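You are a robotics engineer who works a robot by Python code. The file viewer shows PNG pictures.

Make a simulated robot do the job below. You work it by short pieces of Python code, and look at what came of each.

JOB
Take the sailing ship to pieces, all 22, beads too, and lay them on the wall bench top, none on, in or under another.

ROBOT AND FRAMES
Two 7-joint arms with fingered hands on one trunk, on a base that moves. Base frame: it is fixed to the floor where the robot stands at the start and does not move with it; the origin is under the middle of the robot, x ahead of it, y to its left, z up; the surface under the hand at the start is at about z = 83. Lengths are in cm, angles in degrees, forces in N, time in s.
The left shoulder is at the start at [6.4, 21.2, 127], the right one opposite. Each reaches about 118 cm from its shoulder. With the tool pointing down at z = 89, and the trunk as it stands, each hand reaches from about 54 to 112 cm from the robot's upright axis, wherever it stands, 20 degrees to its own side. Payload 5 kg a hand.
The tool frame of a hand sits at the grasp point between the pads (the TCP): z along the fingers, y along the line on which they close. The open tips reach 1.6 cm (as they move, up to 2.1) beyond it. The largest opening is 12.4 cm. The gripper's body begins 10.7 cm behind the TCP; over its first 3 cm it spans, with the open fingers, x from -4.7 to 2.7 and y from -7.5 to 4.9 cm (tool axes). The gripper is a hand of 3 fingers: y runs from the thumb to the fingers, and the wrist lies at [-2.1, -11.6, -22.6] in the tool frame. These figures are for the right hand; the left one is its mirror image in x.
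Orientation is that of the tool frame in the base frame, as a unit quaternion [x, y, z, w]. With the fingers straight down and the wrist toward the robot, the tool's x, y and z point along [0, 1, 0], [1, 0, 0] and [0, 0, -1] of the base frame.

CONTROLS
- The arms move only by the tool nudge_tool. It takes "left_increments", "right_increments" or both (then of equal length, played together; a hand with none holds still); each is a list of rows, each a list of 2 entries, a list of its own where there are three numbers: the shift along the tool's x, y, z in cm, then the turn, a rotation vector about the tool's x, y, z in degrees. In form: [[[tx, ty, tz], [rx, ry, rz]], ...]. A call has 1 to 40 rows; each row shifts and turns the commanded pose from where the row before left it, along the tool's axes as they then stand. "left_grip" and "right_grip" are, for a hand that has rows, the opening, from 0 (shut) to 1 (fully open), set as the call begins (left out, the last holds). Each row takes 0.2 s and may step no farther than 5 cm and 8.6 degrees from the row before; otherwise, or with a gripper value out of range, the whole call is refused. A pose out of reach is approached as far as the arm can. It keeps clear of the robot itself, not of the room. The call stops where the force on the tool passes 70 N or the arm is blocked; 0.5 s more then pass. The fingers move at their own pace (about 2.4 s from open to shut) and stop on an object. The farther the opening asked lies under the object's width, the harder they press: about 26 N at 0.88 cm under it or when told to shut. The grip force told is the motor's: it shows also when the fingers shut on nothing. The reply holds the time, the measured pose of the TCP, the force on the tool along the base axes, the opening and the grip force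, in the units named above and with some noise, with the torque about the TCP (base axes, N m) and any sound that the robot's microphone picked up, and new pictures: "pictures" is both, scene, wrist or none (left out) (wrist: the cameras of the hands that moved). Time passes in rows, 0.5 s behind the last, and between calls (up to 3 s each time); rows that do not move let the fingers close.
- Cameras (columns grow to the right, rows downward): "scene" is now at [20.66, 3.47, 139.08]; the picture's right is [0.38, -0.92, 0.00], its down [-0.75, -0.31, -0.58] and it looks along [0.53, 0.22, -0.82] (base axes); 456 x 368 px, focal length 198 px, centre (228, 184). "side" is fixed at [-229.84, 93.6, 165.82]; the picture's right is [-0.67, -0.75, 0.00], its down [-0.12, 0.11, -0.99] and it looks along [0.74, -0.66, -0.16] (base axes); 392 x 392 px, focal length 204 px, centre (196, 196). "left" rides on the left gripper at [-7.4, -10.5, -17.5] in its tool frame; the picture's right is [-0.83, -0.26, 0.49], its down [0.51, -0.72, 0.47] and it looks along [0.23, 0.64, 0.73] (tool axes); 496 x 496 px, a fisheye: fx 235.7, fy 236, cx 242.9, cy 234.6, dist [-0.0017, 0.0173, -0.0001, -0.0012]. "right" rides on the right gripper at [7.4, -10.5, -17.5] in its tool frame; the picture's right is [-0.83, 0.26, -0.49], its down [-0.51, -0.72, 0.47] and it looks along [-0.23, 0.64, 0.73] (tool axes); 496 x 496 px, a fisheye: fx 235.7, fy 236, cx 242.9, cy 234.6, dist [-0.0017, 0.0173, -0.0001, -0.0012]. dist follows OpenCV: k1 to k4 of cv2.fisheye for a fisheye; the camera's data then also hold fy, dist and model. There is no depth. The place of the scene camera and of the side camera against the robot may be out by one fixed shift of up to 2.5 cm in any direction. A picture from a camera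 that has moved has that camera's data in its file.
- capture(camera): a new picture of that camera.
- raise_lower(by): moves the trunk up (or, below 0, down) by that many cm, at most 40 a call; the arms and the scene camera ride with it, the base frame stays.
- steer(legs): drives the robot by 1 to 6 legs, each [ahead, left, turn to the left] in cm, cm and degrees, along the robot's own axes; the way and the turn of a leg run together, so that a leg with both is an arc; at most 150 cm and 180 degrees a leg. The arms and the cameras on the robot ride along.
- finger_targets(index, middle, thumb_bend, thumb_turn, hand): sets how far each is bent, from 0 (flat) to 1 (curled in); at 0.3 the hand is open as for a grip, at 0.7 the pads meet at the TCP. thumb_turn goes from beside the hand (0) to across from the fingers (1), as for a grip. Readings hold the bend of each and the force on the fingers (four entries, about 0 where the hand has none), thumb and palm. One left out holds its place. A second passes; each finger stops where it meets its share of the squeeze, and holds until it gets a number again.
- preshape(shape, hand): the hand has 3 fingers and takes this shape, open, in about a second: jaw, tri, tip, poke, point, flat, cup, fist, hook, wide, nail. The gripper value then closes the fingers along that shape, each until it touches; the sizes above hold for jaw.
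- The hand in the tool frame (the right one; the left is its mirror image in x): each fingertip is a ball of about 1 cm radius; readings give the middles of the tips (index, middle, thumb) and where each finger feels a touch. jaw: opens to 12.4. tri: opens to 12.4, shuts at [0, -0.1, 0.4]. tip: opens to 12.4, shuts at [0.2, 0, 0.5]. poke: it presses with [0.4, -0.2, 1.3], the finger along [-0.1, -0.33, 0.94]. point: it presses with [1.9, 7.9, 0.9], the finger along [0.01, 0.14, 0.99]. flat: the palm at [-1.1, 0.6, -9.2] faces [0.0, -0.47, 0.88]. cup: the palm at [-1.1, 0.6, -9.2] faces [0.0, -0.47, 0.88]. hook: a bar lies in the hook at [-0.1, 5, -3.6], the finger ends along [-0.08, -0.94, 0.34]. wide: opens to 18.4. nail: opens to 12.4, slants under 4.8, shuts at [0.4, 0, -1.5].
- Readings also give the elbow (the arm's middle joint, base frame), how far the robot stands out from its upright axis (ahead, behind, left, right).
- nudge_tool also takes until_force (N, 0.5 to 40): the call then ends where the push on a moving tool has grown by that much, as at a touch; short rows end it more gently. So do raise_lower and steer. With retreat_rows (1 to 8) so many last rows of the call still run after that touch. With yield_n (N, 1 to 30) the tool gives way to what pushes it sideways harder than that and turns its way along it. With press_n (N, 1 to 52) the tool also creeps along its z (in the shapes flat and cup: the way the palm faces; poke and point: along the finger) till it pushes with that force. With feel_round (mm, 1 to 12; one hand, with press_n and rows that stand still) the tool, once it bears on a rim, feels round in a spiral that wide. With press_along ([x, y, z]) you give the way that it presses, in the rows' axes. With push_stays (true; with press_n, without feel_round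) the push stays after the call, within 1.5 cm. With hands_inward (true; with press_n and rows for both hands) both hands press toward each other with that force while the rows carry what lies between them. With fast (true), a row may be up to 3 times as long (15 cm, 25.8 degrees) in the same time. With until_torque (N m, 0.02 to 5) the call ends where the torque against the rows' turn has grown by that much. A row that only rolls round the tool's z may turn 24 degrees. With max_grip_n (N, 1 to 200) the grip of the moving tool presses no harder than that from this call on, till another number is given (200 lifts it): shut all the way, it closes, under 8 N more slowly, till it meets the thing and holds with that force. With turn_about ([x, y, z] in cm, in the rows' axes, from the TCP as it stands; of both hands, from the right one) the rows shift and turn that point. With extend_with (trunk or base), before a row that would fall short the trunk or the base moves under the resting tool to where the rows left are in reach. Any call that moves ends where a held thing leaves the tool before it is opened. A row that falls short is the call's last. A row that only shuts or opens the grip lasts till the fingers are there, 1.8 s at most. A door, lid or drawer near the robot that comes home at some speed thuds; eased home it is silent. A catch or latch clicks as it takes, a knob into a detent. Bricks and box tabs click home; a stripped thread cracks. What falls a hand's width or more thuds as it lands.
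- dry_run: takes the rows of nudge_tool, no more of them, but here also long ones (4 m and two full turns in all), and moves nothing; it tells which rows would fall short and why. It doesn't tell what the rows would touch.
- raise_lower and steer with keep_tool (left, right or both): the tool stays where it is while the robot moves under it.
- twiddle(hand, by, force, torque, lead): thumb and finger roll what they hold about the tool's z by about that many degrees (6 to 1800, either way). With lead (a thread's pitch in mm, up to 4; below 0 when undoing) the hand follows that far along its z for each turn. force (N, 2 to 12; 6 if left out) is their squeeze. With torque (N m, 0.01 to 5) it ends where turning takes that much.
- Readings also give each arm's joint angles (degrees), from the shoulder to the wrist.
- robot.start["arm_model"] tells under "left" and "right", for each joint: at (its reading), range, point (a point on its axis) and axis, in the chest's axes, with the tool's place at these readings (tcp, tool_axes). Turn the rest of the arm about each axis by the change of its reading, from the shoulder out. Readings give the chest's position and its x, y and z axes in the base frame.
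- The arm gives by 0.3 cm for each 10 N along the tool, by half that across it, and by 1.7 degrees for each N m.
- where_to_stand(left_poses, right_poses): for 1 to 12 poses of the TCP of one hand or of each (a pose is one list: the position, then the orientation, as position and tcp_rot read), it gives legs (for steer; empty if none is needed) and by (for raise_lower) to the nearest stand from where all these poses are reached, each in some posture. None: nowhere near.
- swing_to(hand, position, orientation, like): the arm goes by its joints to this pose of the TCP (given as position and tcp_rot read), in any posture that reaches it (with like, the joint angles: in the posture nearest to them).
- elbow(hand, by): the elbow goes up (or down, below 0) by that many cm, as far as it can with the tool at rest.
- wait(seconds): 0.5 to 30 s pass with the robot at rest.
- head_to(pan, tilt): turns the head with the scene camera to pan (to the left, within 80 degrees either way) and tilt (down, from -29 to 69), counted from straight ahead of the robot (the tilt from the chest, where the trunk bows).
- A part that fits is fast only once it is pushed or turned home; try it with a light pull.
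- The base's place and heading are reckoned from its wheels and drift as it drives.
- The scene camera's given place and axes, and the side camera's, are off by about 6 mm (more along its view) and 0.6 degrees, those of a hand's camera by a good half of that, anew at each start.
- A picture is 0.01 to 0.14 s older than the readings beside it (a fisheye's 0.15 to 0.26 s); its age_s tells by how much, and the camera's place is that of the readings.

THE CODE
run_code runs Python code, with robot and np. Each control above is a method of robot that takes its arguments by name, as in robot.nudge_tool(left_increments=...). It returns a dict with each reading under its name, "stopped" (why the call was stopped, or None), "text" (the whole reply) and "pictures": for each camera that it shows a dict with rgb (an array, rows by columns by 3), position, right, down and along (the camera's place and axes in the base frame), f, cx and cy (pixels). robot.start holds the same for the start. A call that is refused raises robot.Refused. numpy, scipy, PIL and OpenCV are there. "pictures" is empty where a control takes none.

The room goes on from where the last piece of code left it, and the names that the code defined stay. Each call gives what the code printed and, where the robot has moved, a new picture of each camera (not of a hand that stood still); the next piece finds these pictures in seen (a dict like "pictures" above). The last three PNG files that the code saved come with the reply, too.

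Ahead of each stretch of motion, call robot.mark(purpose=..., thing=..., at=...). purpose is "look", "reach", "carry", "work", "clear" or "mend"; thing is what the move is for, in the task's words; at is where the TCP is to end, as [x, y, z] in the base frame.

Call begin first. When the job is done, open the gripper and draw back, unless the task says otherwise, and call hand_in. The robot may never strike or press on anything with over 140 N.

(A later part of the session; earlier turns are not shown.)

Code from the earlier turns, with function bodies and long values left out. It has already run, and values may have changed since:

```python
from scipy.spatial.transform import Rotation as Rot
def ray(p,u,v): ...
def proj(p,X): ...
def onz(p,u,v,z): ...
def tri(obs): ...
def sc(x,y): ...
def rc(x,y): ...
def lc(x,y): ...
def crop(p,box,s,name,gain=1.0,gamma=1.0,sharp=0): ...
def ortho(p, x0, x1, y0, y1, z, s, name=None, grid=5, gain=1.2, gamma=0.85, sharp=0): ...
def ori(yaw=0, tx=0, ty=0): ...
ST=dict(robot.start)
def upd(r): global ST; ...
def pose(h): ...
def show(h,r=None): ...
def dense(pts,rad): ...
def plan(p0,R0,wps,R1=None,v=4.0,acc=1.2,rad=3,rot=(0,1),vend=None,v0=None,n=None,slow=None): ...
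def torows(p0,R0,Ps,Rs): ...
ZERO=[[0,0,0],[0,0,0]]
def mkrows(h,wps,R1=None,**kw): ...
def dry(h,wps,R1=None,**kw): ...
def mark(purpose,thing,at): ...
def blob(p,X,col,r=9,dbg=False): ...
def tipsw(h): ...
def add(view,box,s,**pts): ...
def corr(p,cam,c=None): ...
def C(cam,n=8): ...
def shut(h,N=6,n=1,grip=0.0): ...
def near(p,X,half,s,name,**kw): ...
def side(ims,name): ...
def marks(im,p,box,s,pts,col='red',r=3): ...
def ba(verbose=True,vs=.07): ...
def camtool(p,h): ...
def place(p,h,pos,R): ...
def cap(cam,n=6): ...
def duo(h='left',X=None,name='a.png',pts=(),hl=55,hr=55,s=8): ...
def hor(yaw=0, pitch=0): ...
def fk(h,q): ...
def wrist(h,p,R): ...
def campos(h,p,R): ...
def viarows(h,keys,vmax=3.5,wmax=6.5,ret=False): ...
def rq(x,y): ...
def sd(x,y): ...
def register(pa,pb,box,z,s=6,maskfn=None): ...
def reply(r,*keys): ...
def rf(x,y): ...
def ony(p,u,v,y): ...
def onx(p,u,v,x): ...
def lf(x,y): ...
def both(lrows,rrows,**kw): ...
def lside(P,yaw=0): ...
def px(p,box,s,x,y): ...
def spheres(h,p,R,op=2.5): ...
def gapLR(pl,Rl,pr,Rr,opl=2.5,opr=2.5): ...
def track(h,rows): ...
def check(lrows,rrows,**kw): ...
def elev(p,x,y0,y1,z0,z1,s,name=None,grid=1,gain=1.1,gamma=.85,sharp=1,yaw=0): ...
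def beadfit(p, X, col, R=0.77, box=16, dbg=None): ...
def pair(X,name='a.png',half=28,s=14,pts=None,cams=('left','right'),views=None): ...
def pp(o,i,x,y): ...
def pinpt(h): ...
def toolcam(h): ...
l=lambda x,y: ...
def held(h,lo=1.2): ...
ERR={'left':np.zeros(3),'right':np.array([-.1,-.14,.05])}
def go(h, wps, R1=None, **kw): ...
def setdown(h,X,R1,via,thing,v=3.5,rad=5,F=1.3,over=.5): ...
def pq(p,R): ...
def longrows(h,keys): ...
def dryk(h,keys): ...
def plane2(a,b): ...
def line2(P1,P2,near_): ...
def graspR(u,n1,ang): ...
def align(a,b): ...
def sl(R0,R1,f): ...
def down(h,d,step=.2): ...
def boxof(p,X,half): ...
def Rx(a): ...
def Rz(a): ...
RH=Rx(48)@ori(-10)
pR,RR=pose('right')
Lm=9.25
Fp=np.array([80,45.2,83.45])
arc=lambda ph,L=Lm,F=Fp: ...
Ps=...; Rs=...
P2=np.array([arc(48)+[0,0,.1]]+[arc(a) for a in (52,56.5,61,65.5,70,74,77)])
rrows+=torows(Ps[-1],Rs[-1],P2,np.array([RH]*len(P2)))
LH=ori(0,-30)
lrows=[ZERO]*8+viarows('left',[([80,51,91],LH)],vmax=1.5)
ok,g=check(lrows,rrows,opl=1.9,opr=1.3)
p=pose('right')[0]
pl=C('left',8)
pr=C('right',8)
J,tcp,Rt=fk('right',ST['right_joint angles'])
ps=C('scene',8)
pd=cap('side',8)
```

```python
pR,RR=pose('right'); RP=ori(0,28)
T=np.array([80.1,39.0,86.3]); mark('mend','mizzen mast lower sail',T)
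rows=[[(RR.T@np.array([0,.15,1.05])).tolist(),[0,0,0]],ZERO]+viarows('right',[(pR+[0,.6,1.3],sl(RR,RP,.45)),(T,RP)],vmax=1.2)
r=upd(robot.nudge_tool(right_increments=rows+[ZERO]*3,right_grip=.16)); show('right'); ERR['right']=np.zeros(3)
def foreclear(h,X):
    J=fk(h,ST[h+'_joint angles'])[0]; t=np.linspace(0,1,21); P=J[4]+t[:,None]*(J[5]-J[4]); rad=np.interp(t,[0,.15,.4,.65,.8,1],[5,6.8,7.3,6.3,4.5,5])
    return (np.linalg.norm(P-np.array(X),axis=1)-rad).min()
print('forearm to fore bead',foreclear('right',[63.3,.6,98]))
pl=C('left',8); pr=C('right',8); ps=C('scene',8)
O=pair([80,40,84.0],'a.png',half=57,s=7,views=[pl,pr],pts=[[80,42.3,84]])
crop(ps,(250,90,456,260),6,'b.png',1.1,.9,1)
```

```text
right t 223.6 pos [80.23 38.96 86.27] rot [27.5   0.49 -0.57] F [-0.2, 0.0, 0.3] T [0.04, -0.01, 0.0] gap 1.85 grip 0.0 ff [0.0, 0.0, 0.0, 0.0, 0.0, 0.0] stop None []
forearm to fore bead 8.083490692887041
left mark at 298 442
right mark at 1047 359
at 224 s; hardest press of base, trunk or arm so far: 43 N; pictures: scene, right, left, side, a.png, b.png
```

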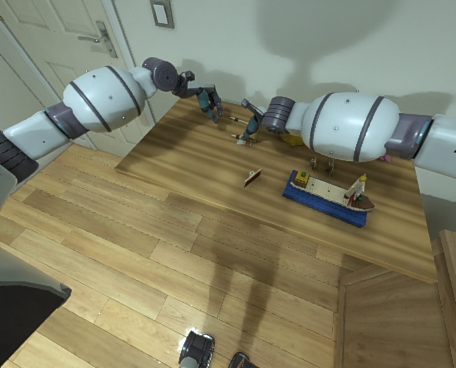

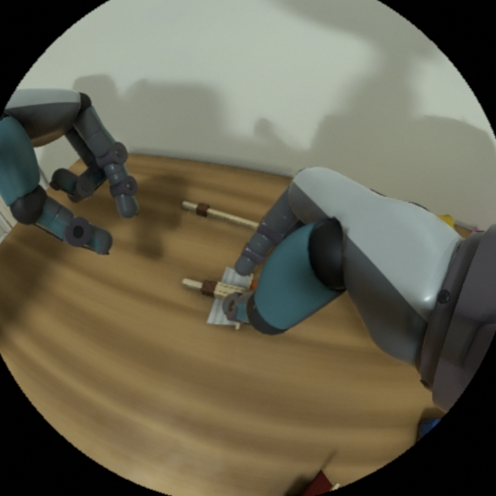

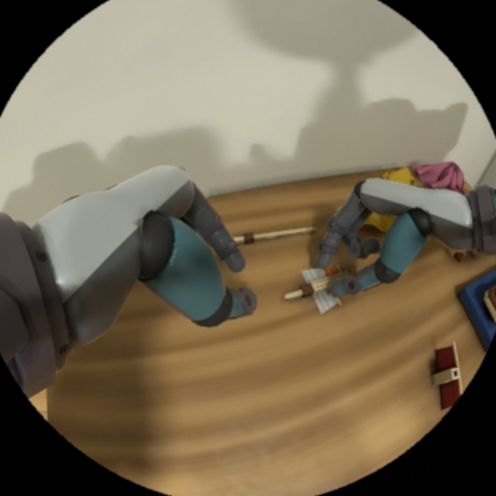

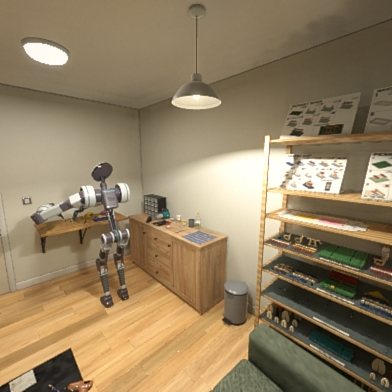

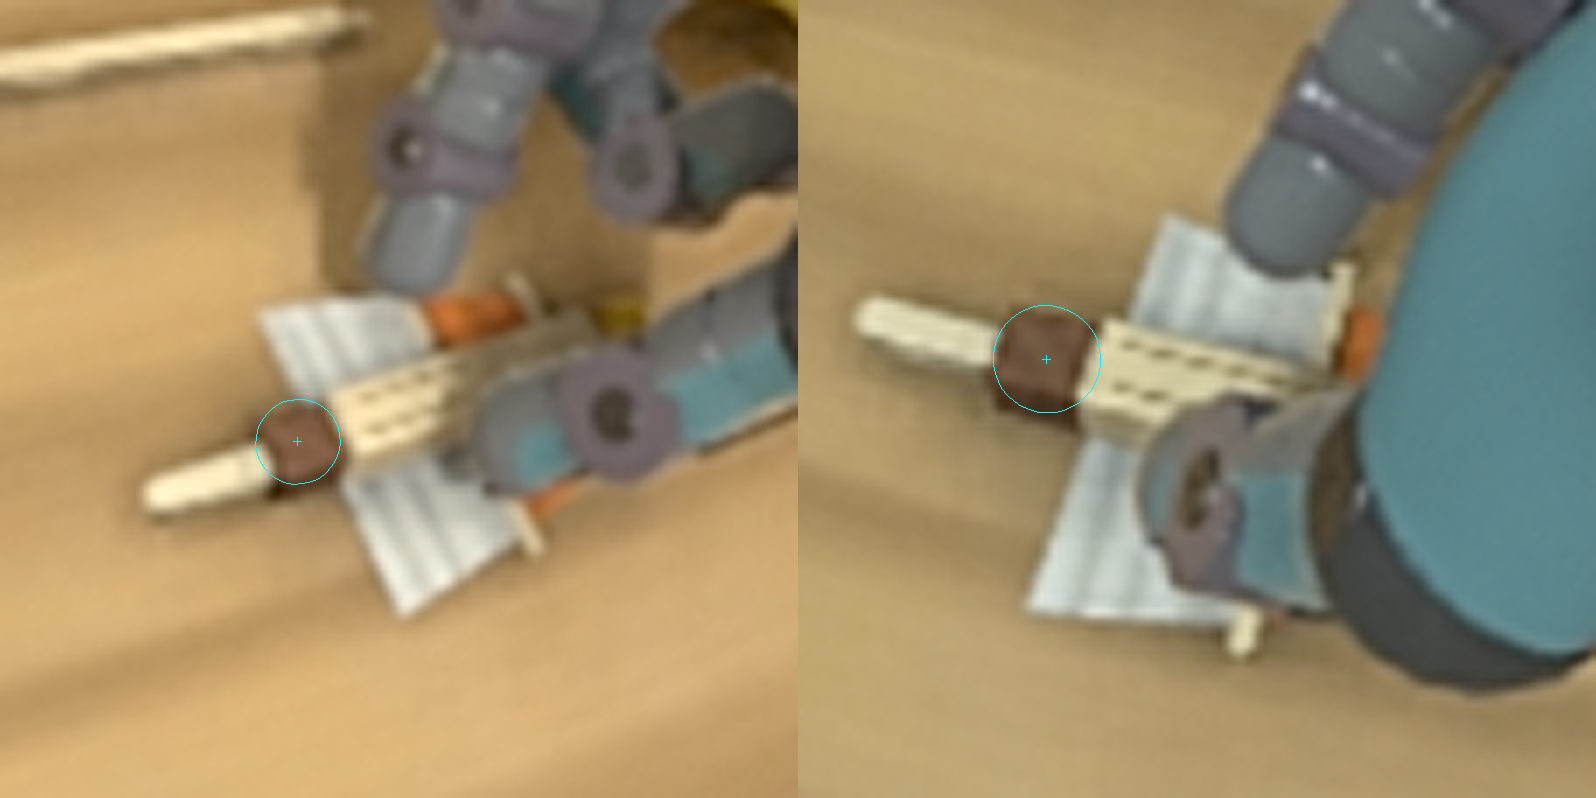

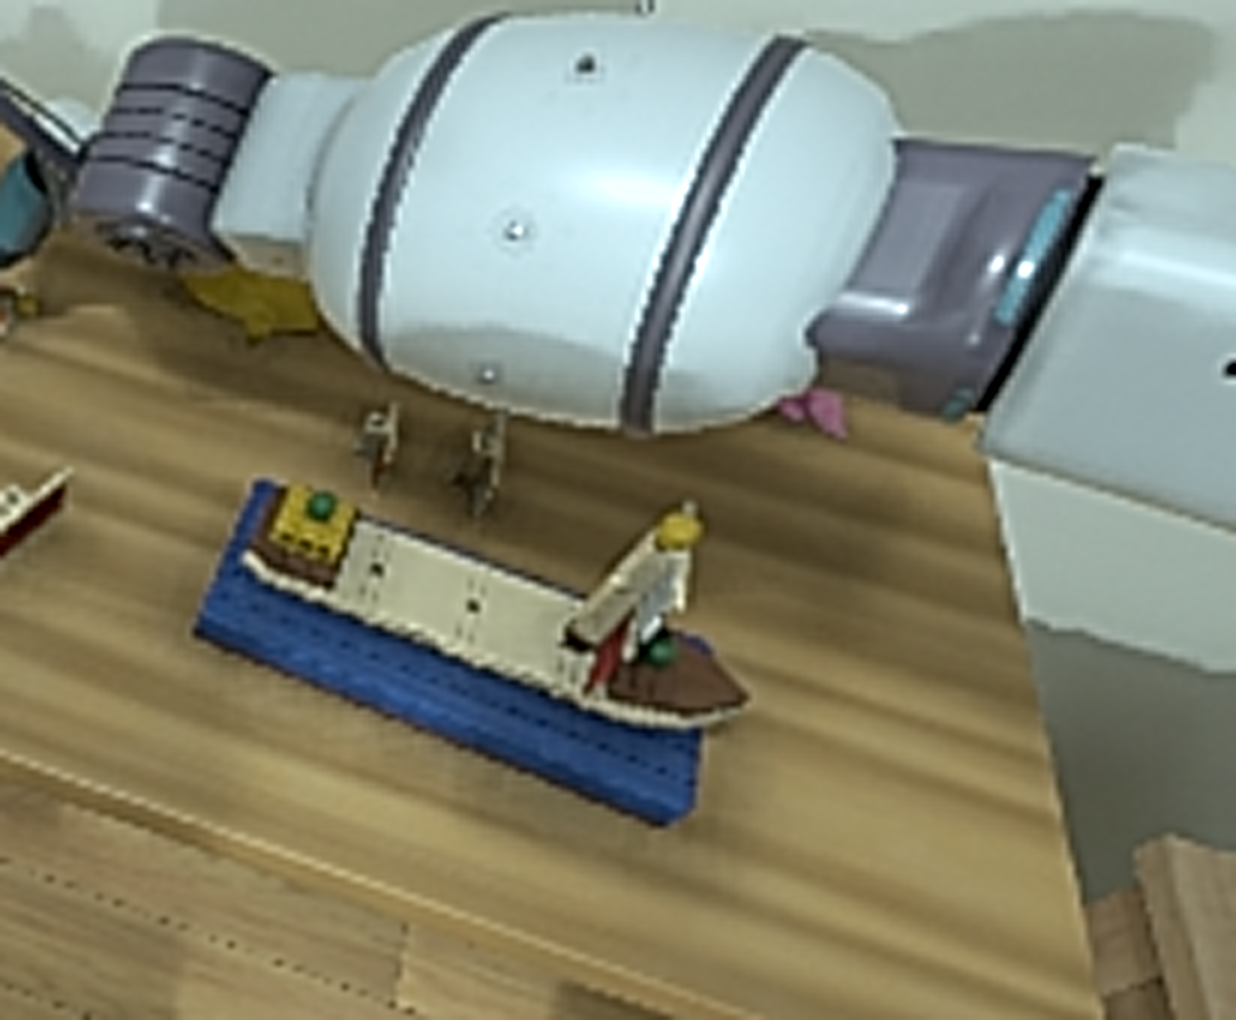

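```python
Ft=tri([pp(O,0,150,497),pp(O,1,862,315)]); Cl=tri([pp(O,0,303,450),pp(O,1,1043,364)]); c1=tri([pp(O,0,403,618),pp(O,1,1027,610)]); c2=tri([pp(O,0,258,312),pp(O,1,1168,212)]); yd=tri([pp(O,0,537,550),pp(O,1,1241,652)])
print(Ft,Cl,c1,c2,yd,sep='\n'); print('bead',onz(*pp(O,0,618,325),84.0)); print(tipsw('right'),tipsw('left'))
```

```text
(array([79.92, 45.21, 83.75]), array([0.02, 0.02]))
(array([79.82, 42.31, 84.09]), array([0.04, 0.04]))
(array([76.51, 41.49, 83.14]), array([0.08, 0.08]))
(array([83.33, 41.53, 83.17]), array([0.06, 0.06]))
(array([76.78, 38.52, 83.26]), array([0.05, 0.05]))
bead [80.24 34.96 84.  ]
[[82.2  39.48 85.77]
 [79.73 35.17 90.75]
 [78.12 39.18 85.92]] [[81.77 50.75 90.77]
 [79.31 55.05 95.59]
 [77.61 51.02 90.9 ]]
at 224 s; hardest press of base, trunk or arm so far: 43 N; pictures: none, as the robot has not moved
```

```python
RP=ori(0,31); LH=ori(2,-27)
TR=np.array([79.9,39.15,85.1]); TL=np.array([79.85,42.75,84.85])
lrows=viarows('left',[([79.85,44.6,87.6],LH),(TL,LH)],vmax=1.6); rrows=viarows('right',[(TR,RP)],vmax=.5)
ok,g=check(lrows,rrows,opl=1.9,opr=1.9)
if ok:
    mark('reach','mizzen mast',TL)
    r=both(lrows+[ZERO],rrows,until_force=4)
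    print(tipsw('left'),tipsw('right'))
    pl=C('left',8); pr=C('right',8)
    O=pair([80,40.5,84.0],'a.png',half=57,s=7,views=[pl,pr],pts=[[79.85,42.3,84.05]])
```

```text
gaps [10. 10.  8.  7.  6.  4.  3.  2.  1.  1.]
every row is in reach
left t 228.8 pos [79.88 42.65 84.71] rot [-27.32  -0.49   2.13] F [-1.0, -0.6, 0.0] T [-0.01, -0.03, -0.01] gap 2.27 grip 0.2 ff [0.0, 0.0, 0.0, 0.0, 0.1, 0.1] stop None []
right t 228.8 pos [79.98 39.07 85.26] rot [30.92 -0.08  0.25] F [-0.1, -0.5, 0.4] T [0.02, -0.02, -0.01] gap 1.85 grip 0.1 ff [0.1, 0.0, 0.1, 0.0, 0.0, 0.0] stop None []
[[81.96 42.36 84.27]
 [79.36 46.39 89.24]
 [77.79 42.49 84.4 ]] [[81.95 39.64 84.82]
 [79.46 35.01 89.5 ]
 [77.87 39.29 84.9 ]]
left mark at 278 444
right mark at 1079 383
at 229 s; hardest press of base, trunk or arm so far: 43 N; pictures: scene, right, left, side, a.png
```

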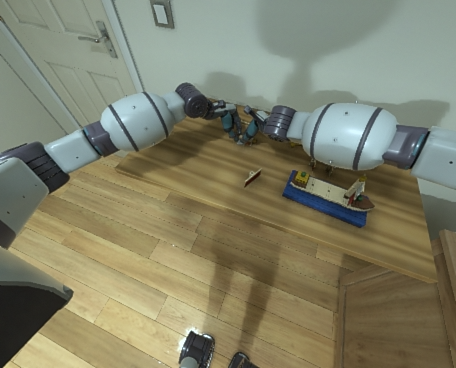

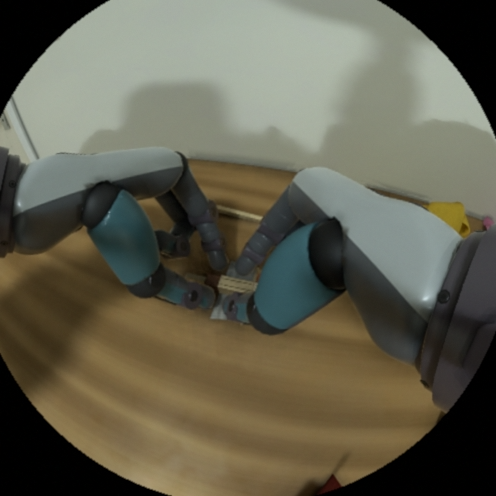

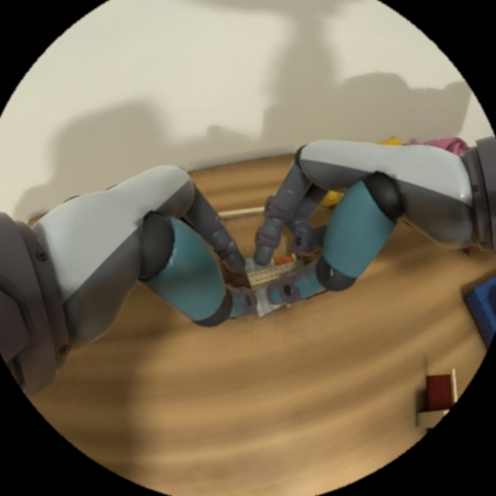

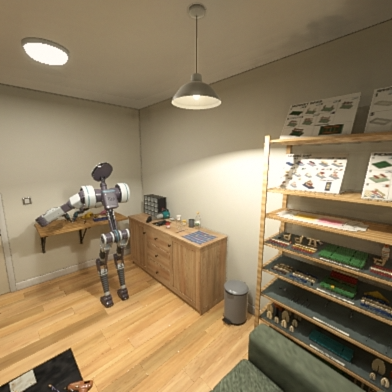

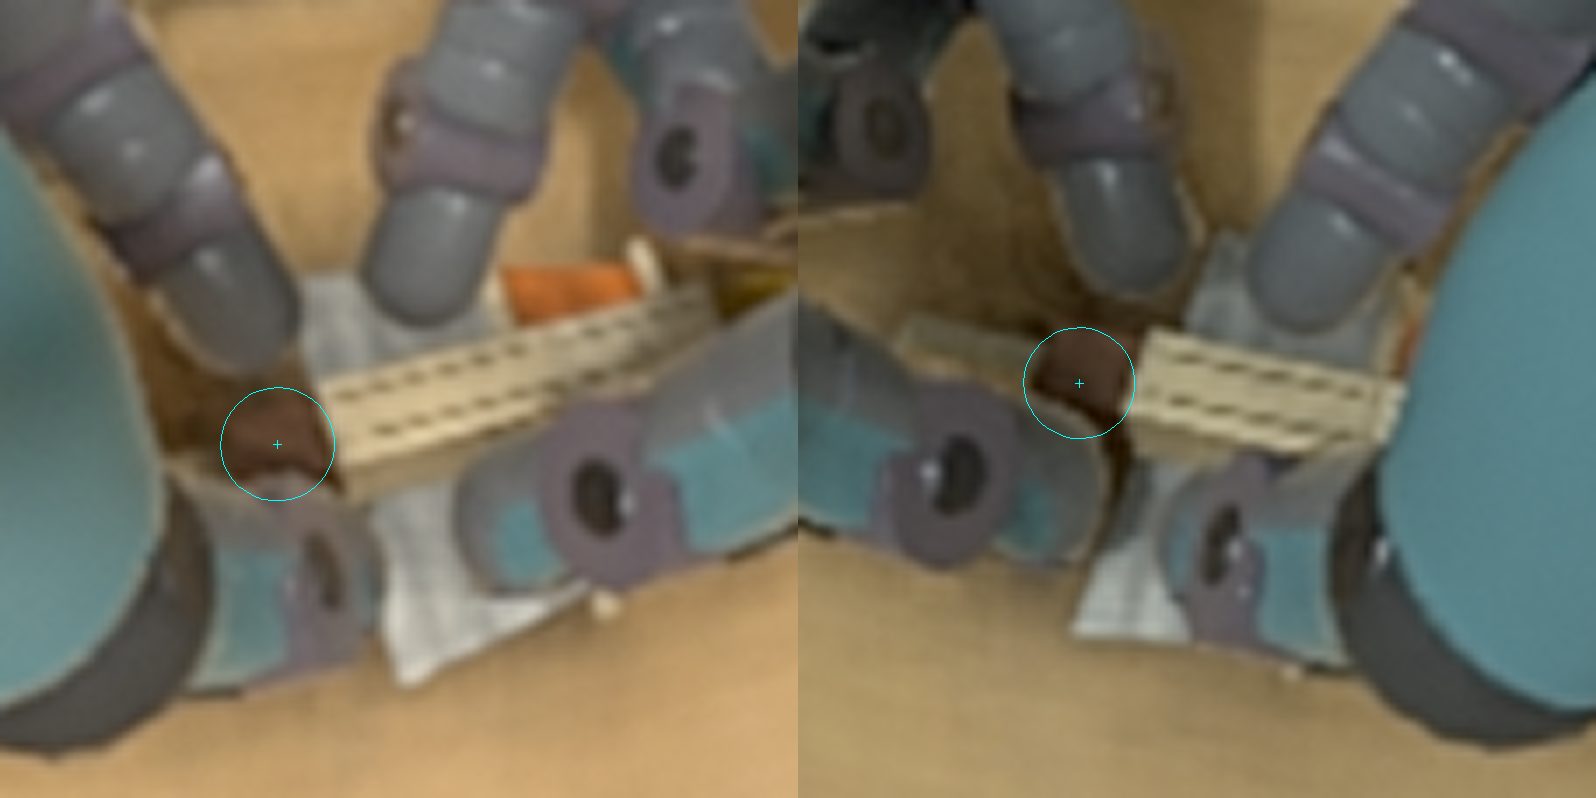

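```python
pR,RR=pose('right'); mark('work','mizzen mast lower sail',pR-[0,0,.5])
r=upd(robot.nudge_tool(right_increments=[ZERO]*3,press_n=12,press_along=(RR.T@np.array([0,0,-1.])).tolist(),push_stays=True)); show('right'); print(ST['right_touch'],tipsw('right'))
mark('reach','mizzen mast',pose('left')[0])
shut('left',16,n=3); show('right'); print(ST['left_touch'])
pl=C('left',8); pr=C('right',8)
O=pair([80,40.5,84.0],'a.png',half=57,s=7,views=[pl,pr],pts=[[79.85,42.3,84.05]])
```

```text
right t 229.8 pos [79.87 38.98 84.79] rot [31.41  0.41  0.33] F [-1.3, -3.4, 12.7] T [-0.01, 0.25, 0.08] gap 2.2 grip 0.1 ff [0.0, 0.1, 0.0, 0.0, 12.4, 0.0] stop None []
[None, None, [-0.59, -2.15, 1.46]] [[81.81 39.4  84.48]
 [79.4  34.89 89.  ]
 [77.91 39.29 84.66]]
left t 231.8 pos [80.09 42.65 85.26] rot [-27.4   -0.74   2.13] F [-1.7, 0.4, 6.8] T [0.0, -0.05, -0.02] gap 0.74 grip 4.2 ff [5.3, 0.0, 0.1, 0.1, 1.8, 0.0] stop None []
  tips [[81.04, 42.22, 85.19], [79.31, 46.44, 89.88], [79.08, 42.45, 84.92]]
right t 231.8 pos [79.86 39.32 84.9 ] rot [31.43  0.41  0.25] F [-0.1, -0.2, 11.6] T [0.01, 0.29, -0.04] gap 2.15 grip 0.0 ff [0.0, 0.0, 0.1, 0.1, 10.9, 0.0] stop None []
[[0.09, 0.72, 1.1], None, [0.22, -0.45, 0.87]]
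left mark at 283 442
right mark at 1077 382
at 232 s; hardest press of base, trunk or arm so far: 43 N; pictures: scene, right, left, side, a.png
```

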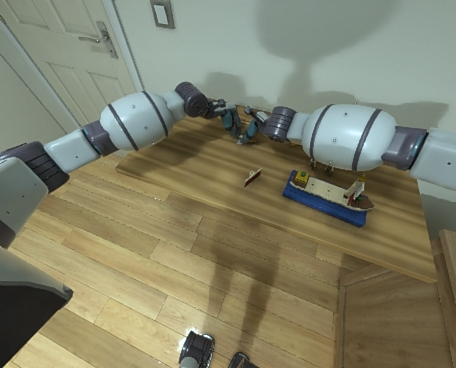

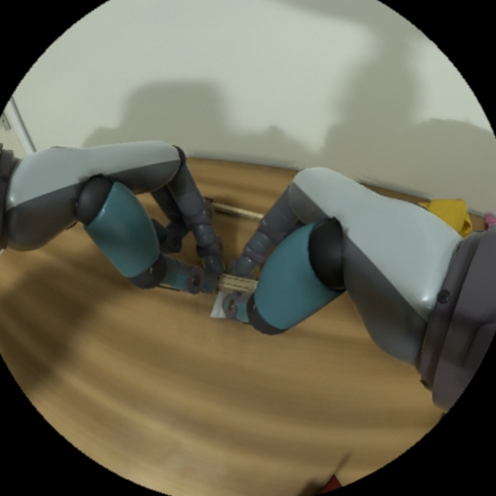

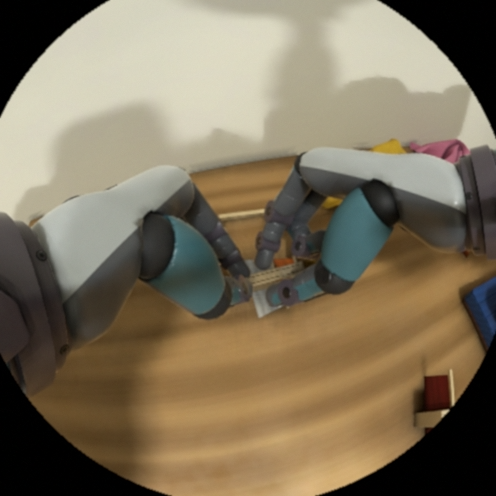

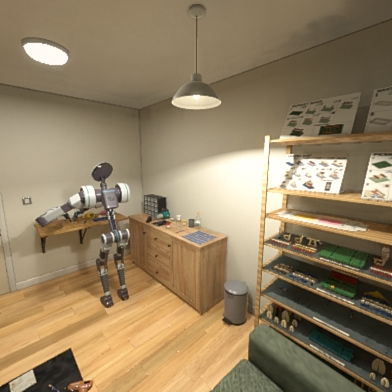

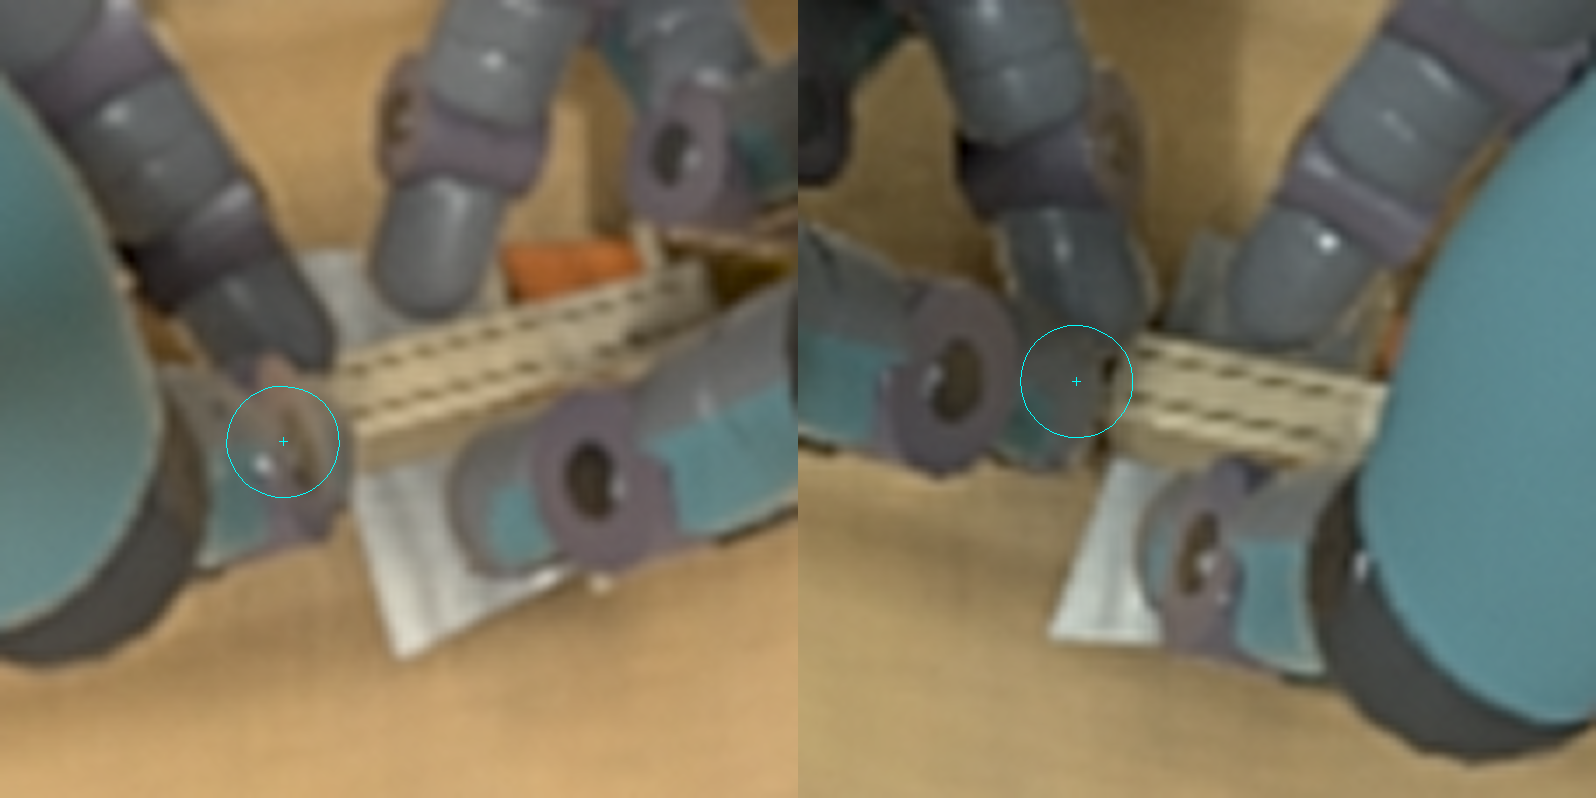

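```python
pL,RL=pose('left'); mark('mend','mizzen mast',[79.85,44,88]); ERR['left']=np.zeros(3)
go('left',[[79.85,44,88]],LH,grip=.2,v=1.5)
r=upd(robot.preshape(shape='nail',hand='left'))
r=upd(robot.nudge_tool(left_increments=[ZERO],left_grip=.2)); show('left'); print(ST['left_fingertips'],tipsw('left')); show('right')
pl=C('left',8); pr=C('right',8)
O=pair([80,43,85.5],'a.png',half=57,s=7,views=[pl,pr],pts=[[79.85,42.3,83.8]])
```

```text
left t 233.7 pos [79.77 43.99 87.31] rot [-26.83  -0.49   2.21] F [0.0, 0.2, -1.2] T [-0.02, 0.03, -0.02] gap 2.35 grip 0.0 ff [0.0, 0.0, 0.1, 0.1, 0.1, 0.0] stop None []
left t 237.3 pos [79.78 44.03 87.33] rot [-26.83  -0.49   2.21] F [-0.2, 0.2, -0.4] T [0.0, 0.01, 0.01] gap 2.49 grip 0.2 ff [0.0, 0.0, 0.0, 0.0, 0.0, 0.1] stop None []
[[-0.54, 2.2, -1.34], [1.32, -0.42, -5.67], [-0.3, -2.45, -1.68]] [[81.97 44.24 88.77]
 [79.22 47.75 91.79]
 [77.31 44.42 88.97]]
right t 237.3 pos [79.91 39.24 84.98] rot [31.43  0.41  0.25] F [0.2, -0.5, 12.9] T [0.0, 0.3, -0.01] gap 2.14 grip 0.1 ff [0.0, 0.1, 0.0, 0.0, 13.2, 0.0] stop None []
left mark at 454 460
right mark at 1262 493
at 237 s; hardest press of base, trunk or arm so far: 43 N; pictures: scene, left, side, a.png
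```

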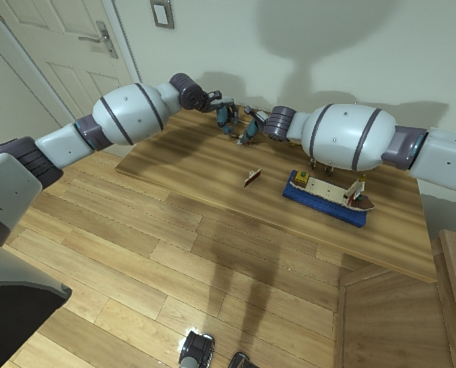

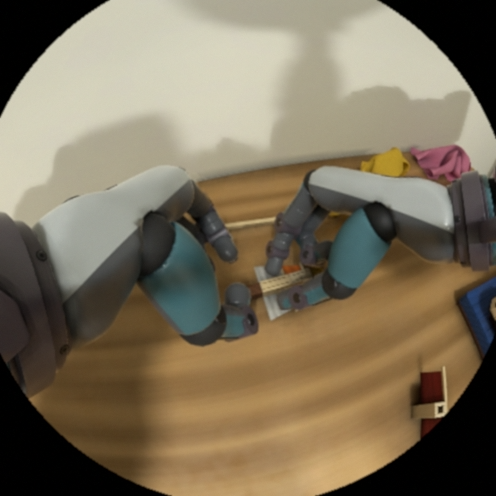

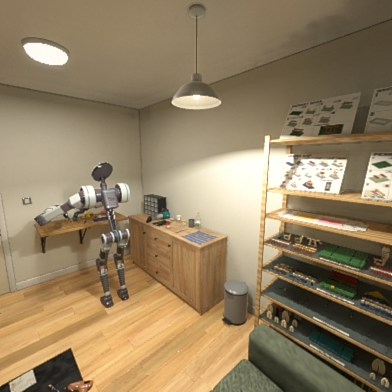

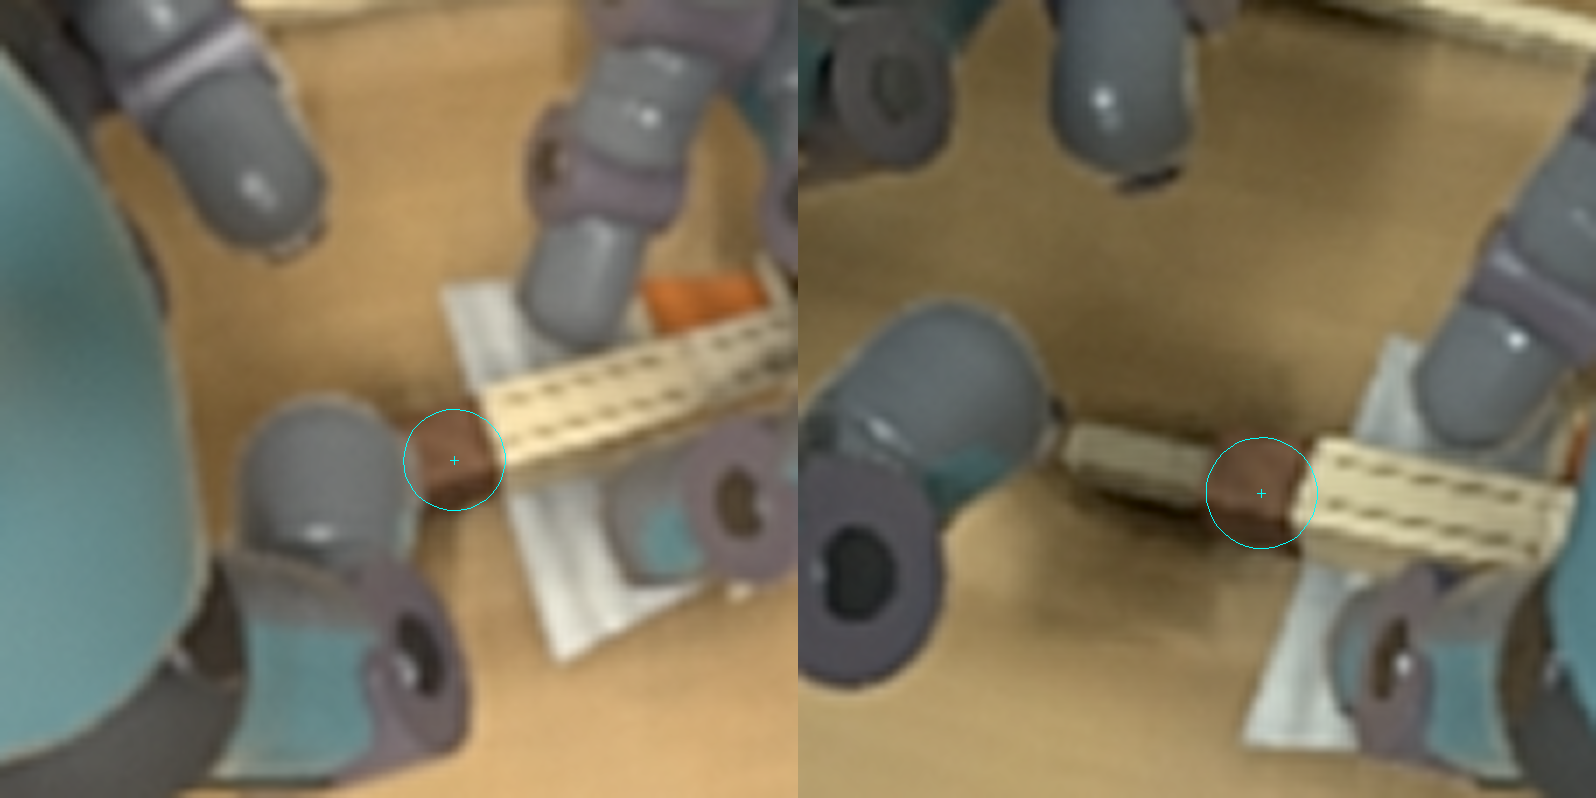

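```python
print('top near foot',tri([pp(O,0,423,491),pp(O,1,1206,512)]))
print('top near sail',tri([pp(O,0,497,470),pp(O,1,1295,525)]))
print('sleeve top far corner',tri([pp(O,0,475,392),pp(O,1,1320,440)]))
print('plate near corner',tri([pp(O,0,560,662),pp(O,1,1244,743)]))
print('plate far corner',tri([pp(O,0,440,285),pp(O,1,1392,336)]))
O=pair([79.85,42.3,83.8],'a.png',half=18,s=22,views=[pl,pr],pts=[[79.85,42.3,83.8]])
```

```text
top near foot (array([79.34, 42.9 , 83.95]), array([0.06, 0.06]))
top near sail (array([79.55, 41.71, 83.72]), array([0.01, 0.01]))
sleeve top far corner (array([80.77, 41.73, 84.05]), array([0.01, 0.01]))
plate near corner (array([76.61, 41.54, 82.83]), array([0.01, 0.01]))
plate far corner (array([83.53, 41.59, 82.85]), array([0.02, 0.02]))
left mark at 416 412
right mark at 1215 428
at 237 s; hardest press of base, trunk or arm so far: 43 N; pictures: a.png
```

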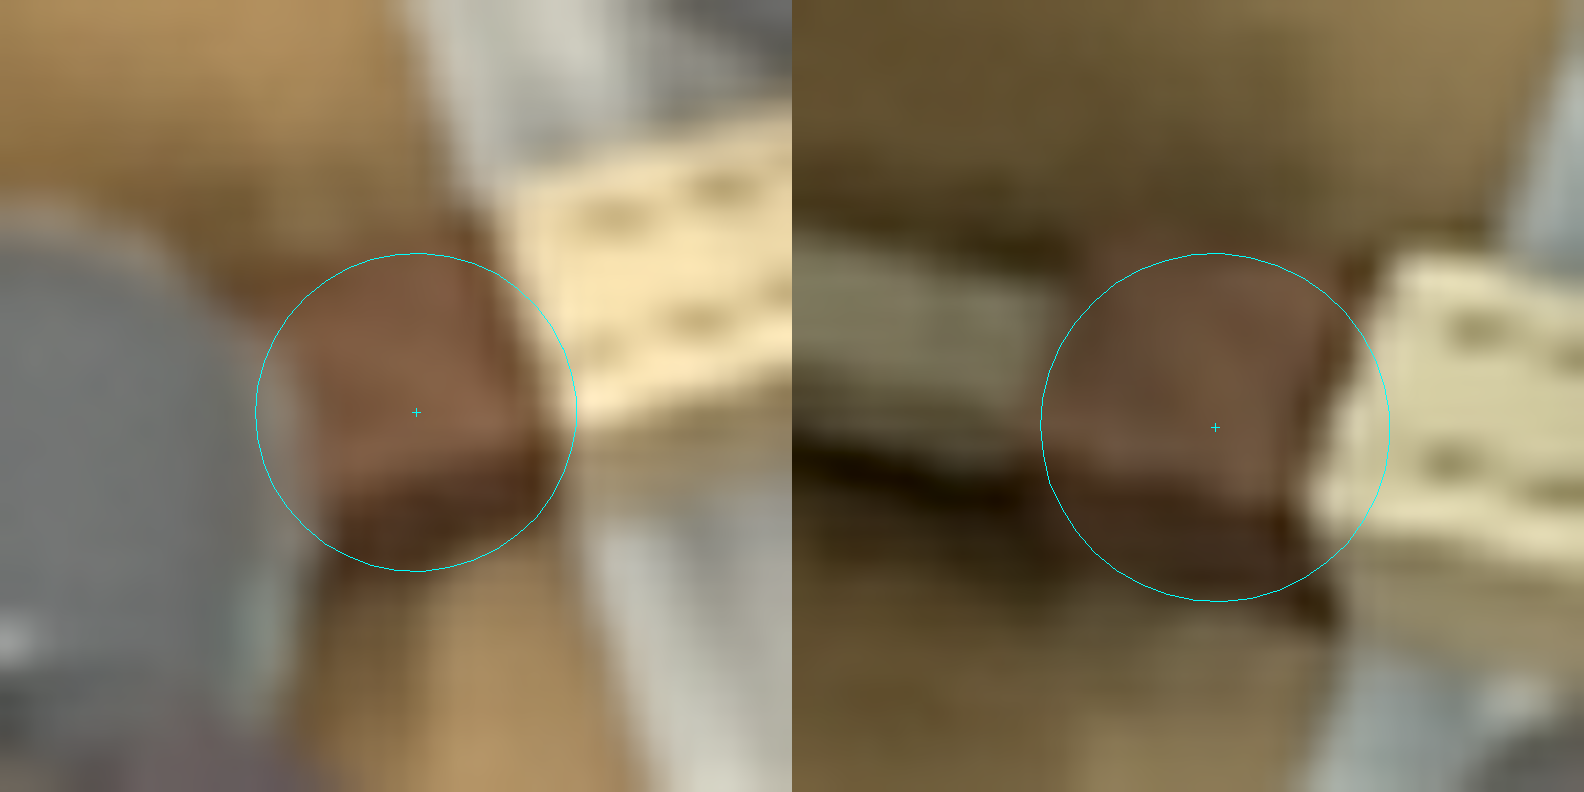

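```python
NP={'left':np.array([-.42,-.12,-1.5]),'right':np.array([.42,-.12,-1.5])}
G=np.array([80.0,42.55,84.45]); T=G-LH@NP['left']; mark('reach','mizzen mast',T); ERR['left']=np.zeros(3)
rows=mkrows('left',[T],LH,v=1.3,acc=.5); ok,g=check(rows,[],opl=2.2,opr=1.9)
if ok:
    r=upd(robot.nudge_tool(left_increments=rows,until_force=4)); show('left'); print(tipsw('left'))
    r=upd(robot.nudge_tool(left_increments=[ZERO]*2,press_n=3)); show('left'); print(tipsw('left'),ST['left_touch'])
    r=upd(robot.nudge_tool(left_increments=[ZERO]*4,left_grip=0.0,press_n=4,max_grip_n=14)); show('left'); print(tipsw('left'),ST['left_touch']); show('right')
    pl=C('left',8); pr=C('right',8)
    O=pair([80,41.5,84],'a.png',half=45,s=9,views=[pl,pr],pts=[[79.95,42.3,83.6]])
```

```text
gaps [3. 2. 1. 1. 1. 1.]
every row is in reach
left t 239.8 pos [80.17 42.34 82.9 ] rot [-26.99  -0.33   1.72] F [-0.3, 0.4, 0.4] T [-0.02, 0.01, 0.0] gap 2.55 grip 0.2 ff [0.0, 0.0, 0.0, 0.0, 0.1, 0.1] stop None []
[[82.38 42.68 84.42]
 [79.64 46.08 87.35]
 [77.71 42.76 84.54]]
left t 240.8 pos [80.22 42.12 82.78] rot [-26.99  -0.33   1.72] F [1.1, -0.5, -0.4] T [-0.02, -0.03, 0.01] gap 2.55 grip 0.0 ff [0.1, 0.0, 0.0, 0.0, 0.0, 0.0] stop None []
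[[82.43 42.46 84.3 ]
 [79.69 45.86 87.23]
 [77.76 42.54 84.42]] [[0.09, 0.72, 1.1], None, [0.22, -0.45, 0.87]]
left t 243.2 pos [80.21 42.04 82.55] rot [-26.83  -0.33   1.72] F [0.2, 2.9, 3.0] T [0.0, 0.01, 0.06] gap 0.72 grip 14.4 ff [11.7, 0.0, 0.0, 0.0, 10.8, 0.0] stop None []
[[81.31 42.13 84.26]
 [79.69 46.4  88.33]
 [78.61 42.54 84.11]] [[-0.45, 0.39, -1.16], None, [-0.2, -0.83, -1.5]]
right t 243.2 pos [79.98 39.34 84.92] rot [31.43  0.41  0.25] F [0.3, -1.5, 11.8] T [-0.03, 0.33, 0.0] gap 2.24 grip 0.1 ff [0.1, 0.0, 0.0, 0.0, 12.0, 0.0] stop None []
left mark at 336 458
right mark at 1156 415
at 243 s; hardest press of base, trunk or arm so far: 43 N; pictures: scene, left, side, a.png
```

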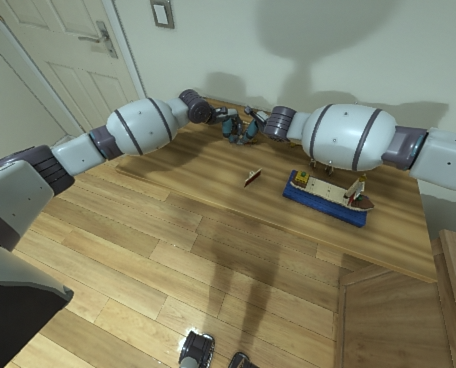

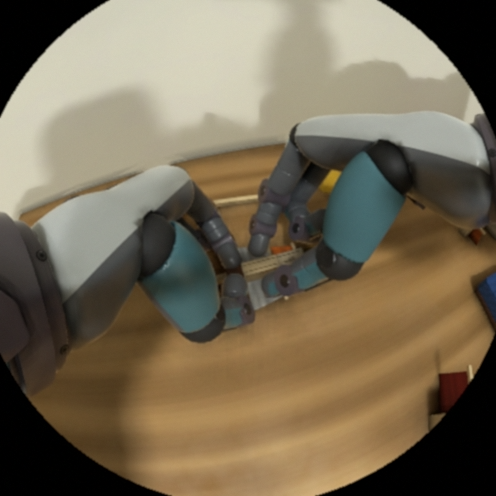

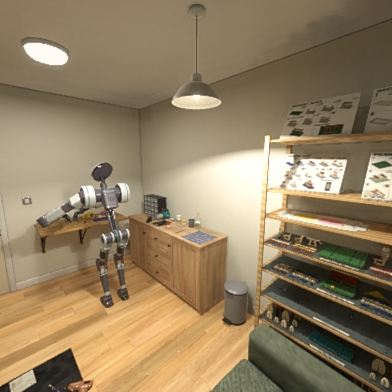

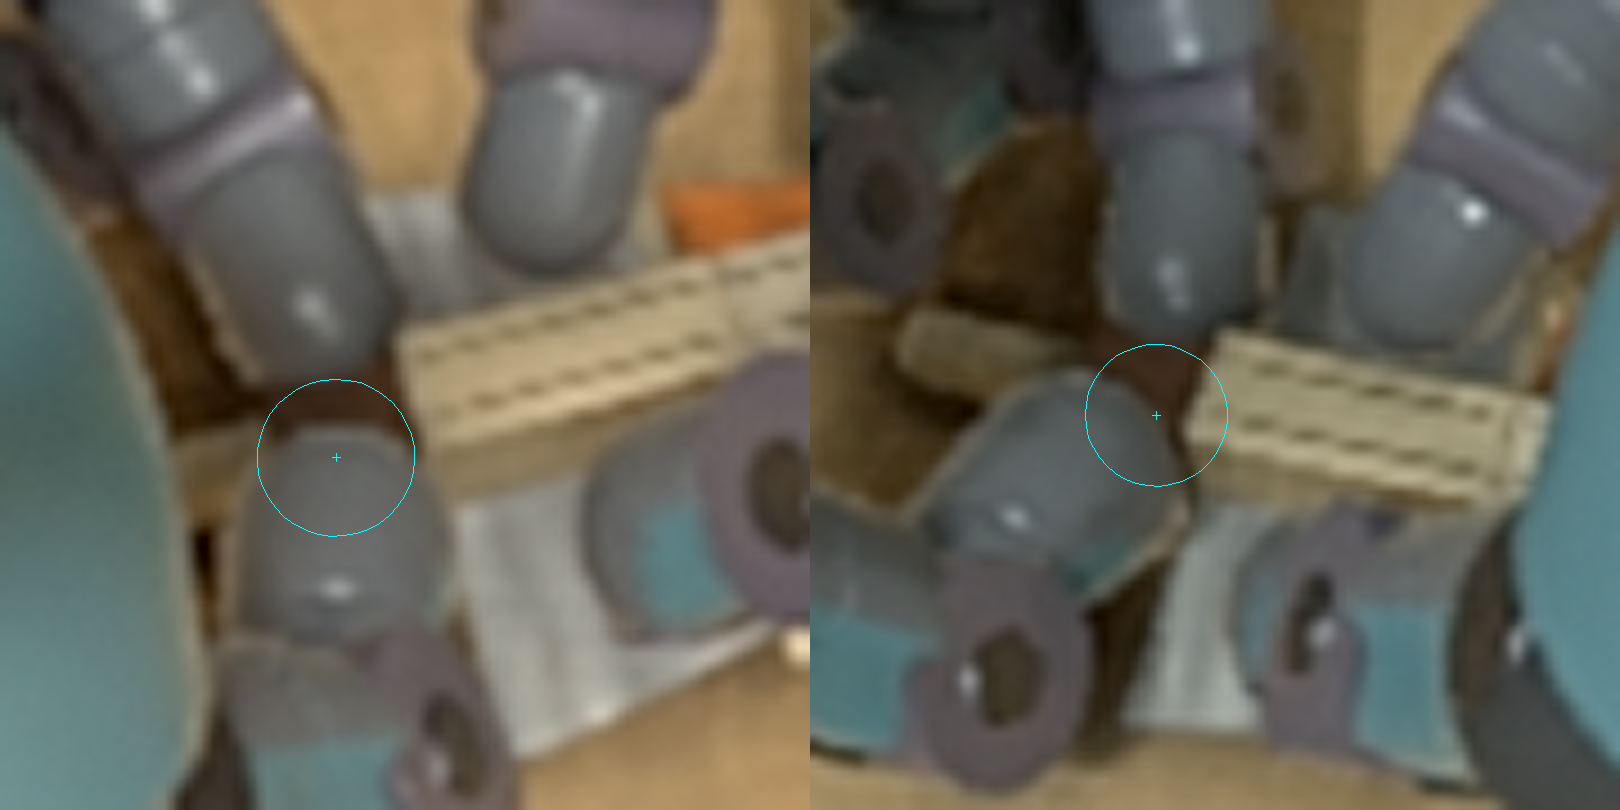

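```python
pR,RR=pose('right'); mark('work','mizzen mast lower sail',pR)
w=(RR.T@np.array([0,1.1,0])).tolist()
r=upd(robot.nudge_tool(right_increments=[[[0,0,0],w]]*3+[ZERO],press_n=16,press_along=(RR.T@np.array([0,0,-1.])).tolist(),push_stays=True,turn_about=[0,0,1.4])); show('right'); show('left')
pL,RL=pose('left'); mark('work','mizzen mast',pL+[0,1.2,0])
r=upd(robot.nudge_tool(left_increments=[[(RL.T@np.array([0,.15,0])).tolist(),[0,0,0]]]*8+[ZERO]*2,until_force=16)); show('left'); show('right'); print(ST['left_mean force'],ST['right_mean force'],tipsw('left'))
pl=C('left',8); pr=C('right',8)
O=pair([80,39.5,84],'a.png',half=75,s=5.5,views=[pl,pr],pts=[[79.95,42.3,83.6]])
```

```text
right t 244.4 pos [80.03 39.25 84.93] rot [31.53  2.79 -0.82] F [2.1, 0.1, 15.9] T [0.06, -0.06, -0.11] gap 1.87 grip 0.1 ff [9.8, 0.0, 0.0, 0.0, 6.3, 0.1] stop None []
left t 244.4 pos [80.17 42.03 82.55] rot [-26.83  -0.33   1.72] F [1.3, 2.8, 1.8] T [0.02, -0.02, 0.06] gap 0.72 grip 14.0 ff [12.0, 0.1, 0.1, 0.0, 10.8, 0.1] stop None []
left t 246.7 pos [80.16 43.14 82.61] rot [-26.73  -0.41   1.64] F [2.3, -2.5, 1.7] T [0.03, -0.01, 0.01] gap 0.62 grip 14.1 ff [12.8, 0.0, 0.1, 0.1, 10.3, 0.1] stop None ['heard: pop']
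right t 246.7 pos [80.13 39.17 84.66] rot [31.53  2.79 -0.66] F [0.5, -0.8, 14.9] T [0.04, -0.04, -0.04] gap 2.23 grip 5.6 ff [10.6, 0.0, 0.0, 0.0, 6.2, 0.1] stop None ['heard: pop']
[2.3, -2.0, 2.28] [0.77, -0.06, 15.42] [[81.26 43.23 84.32]
 [79.68 47.52 88.42]
 [78.59 43.53 84.36]]
left mark at 249 472
right mark at 1090 393
at 247 s; hardest press of base, trunk or arm so far: 43 N; pictures: scene, left, side, a.png
```

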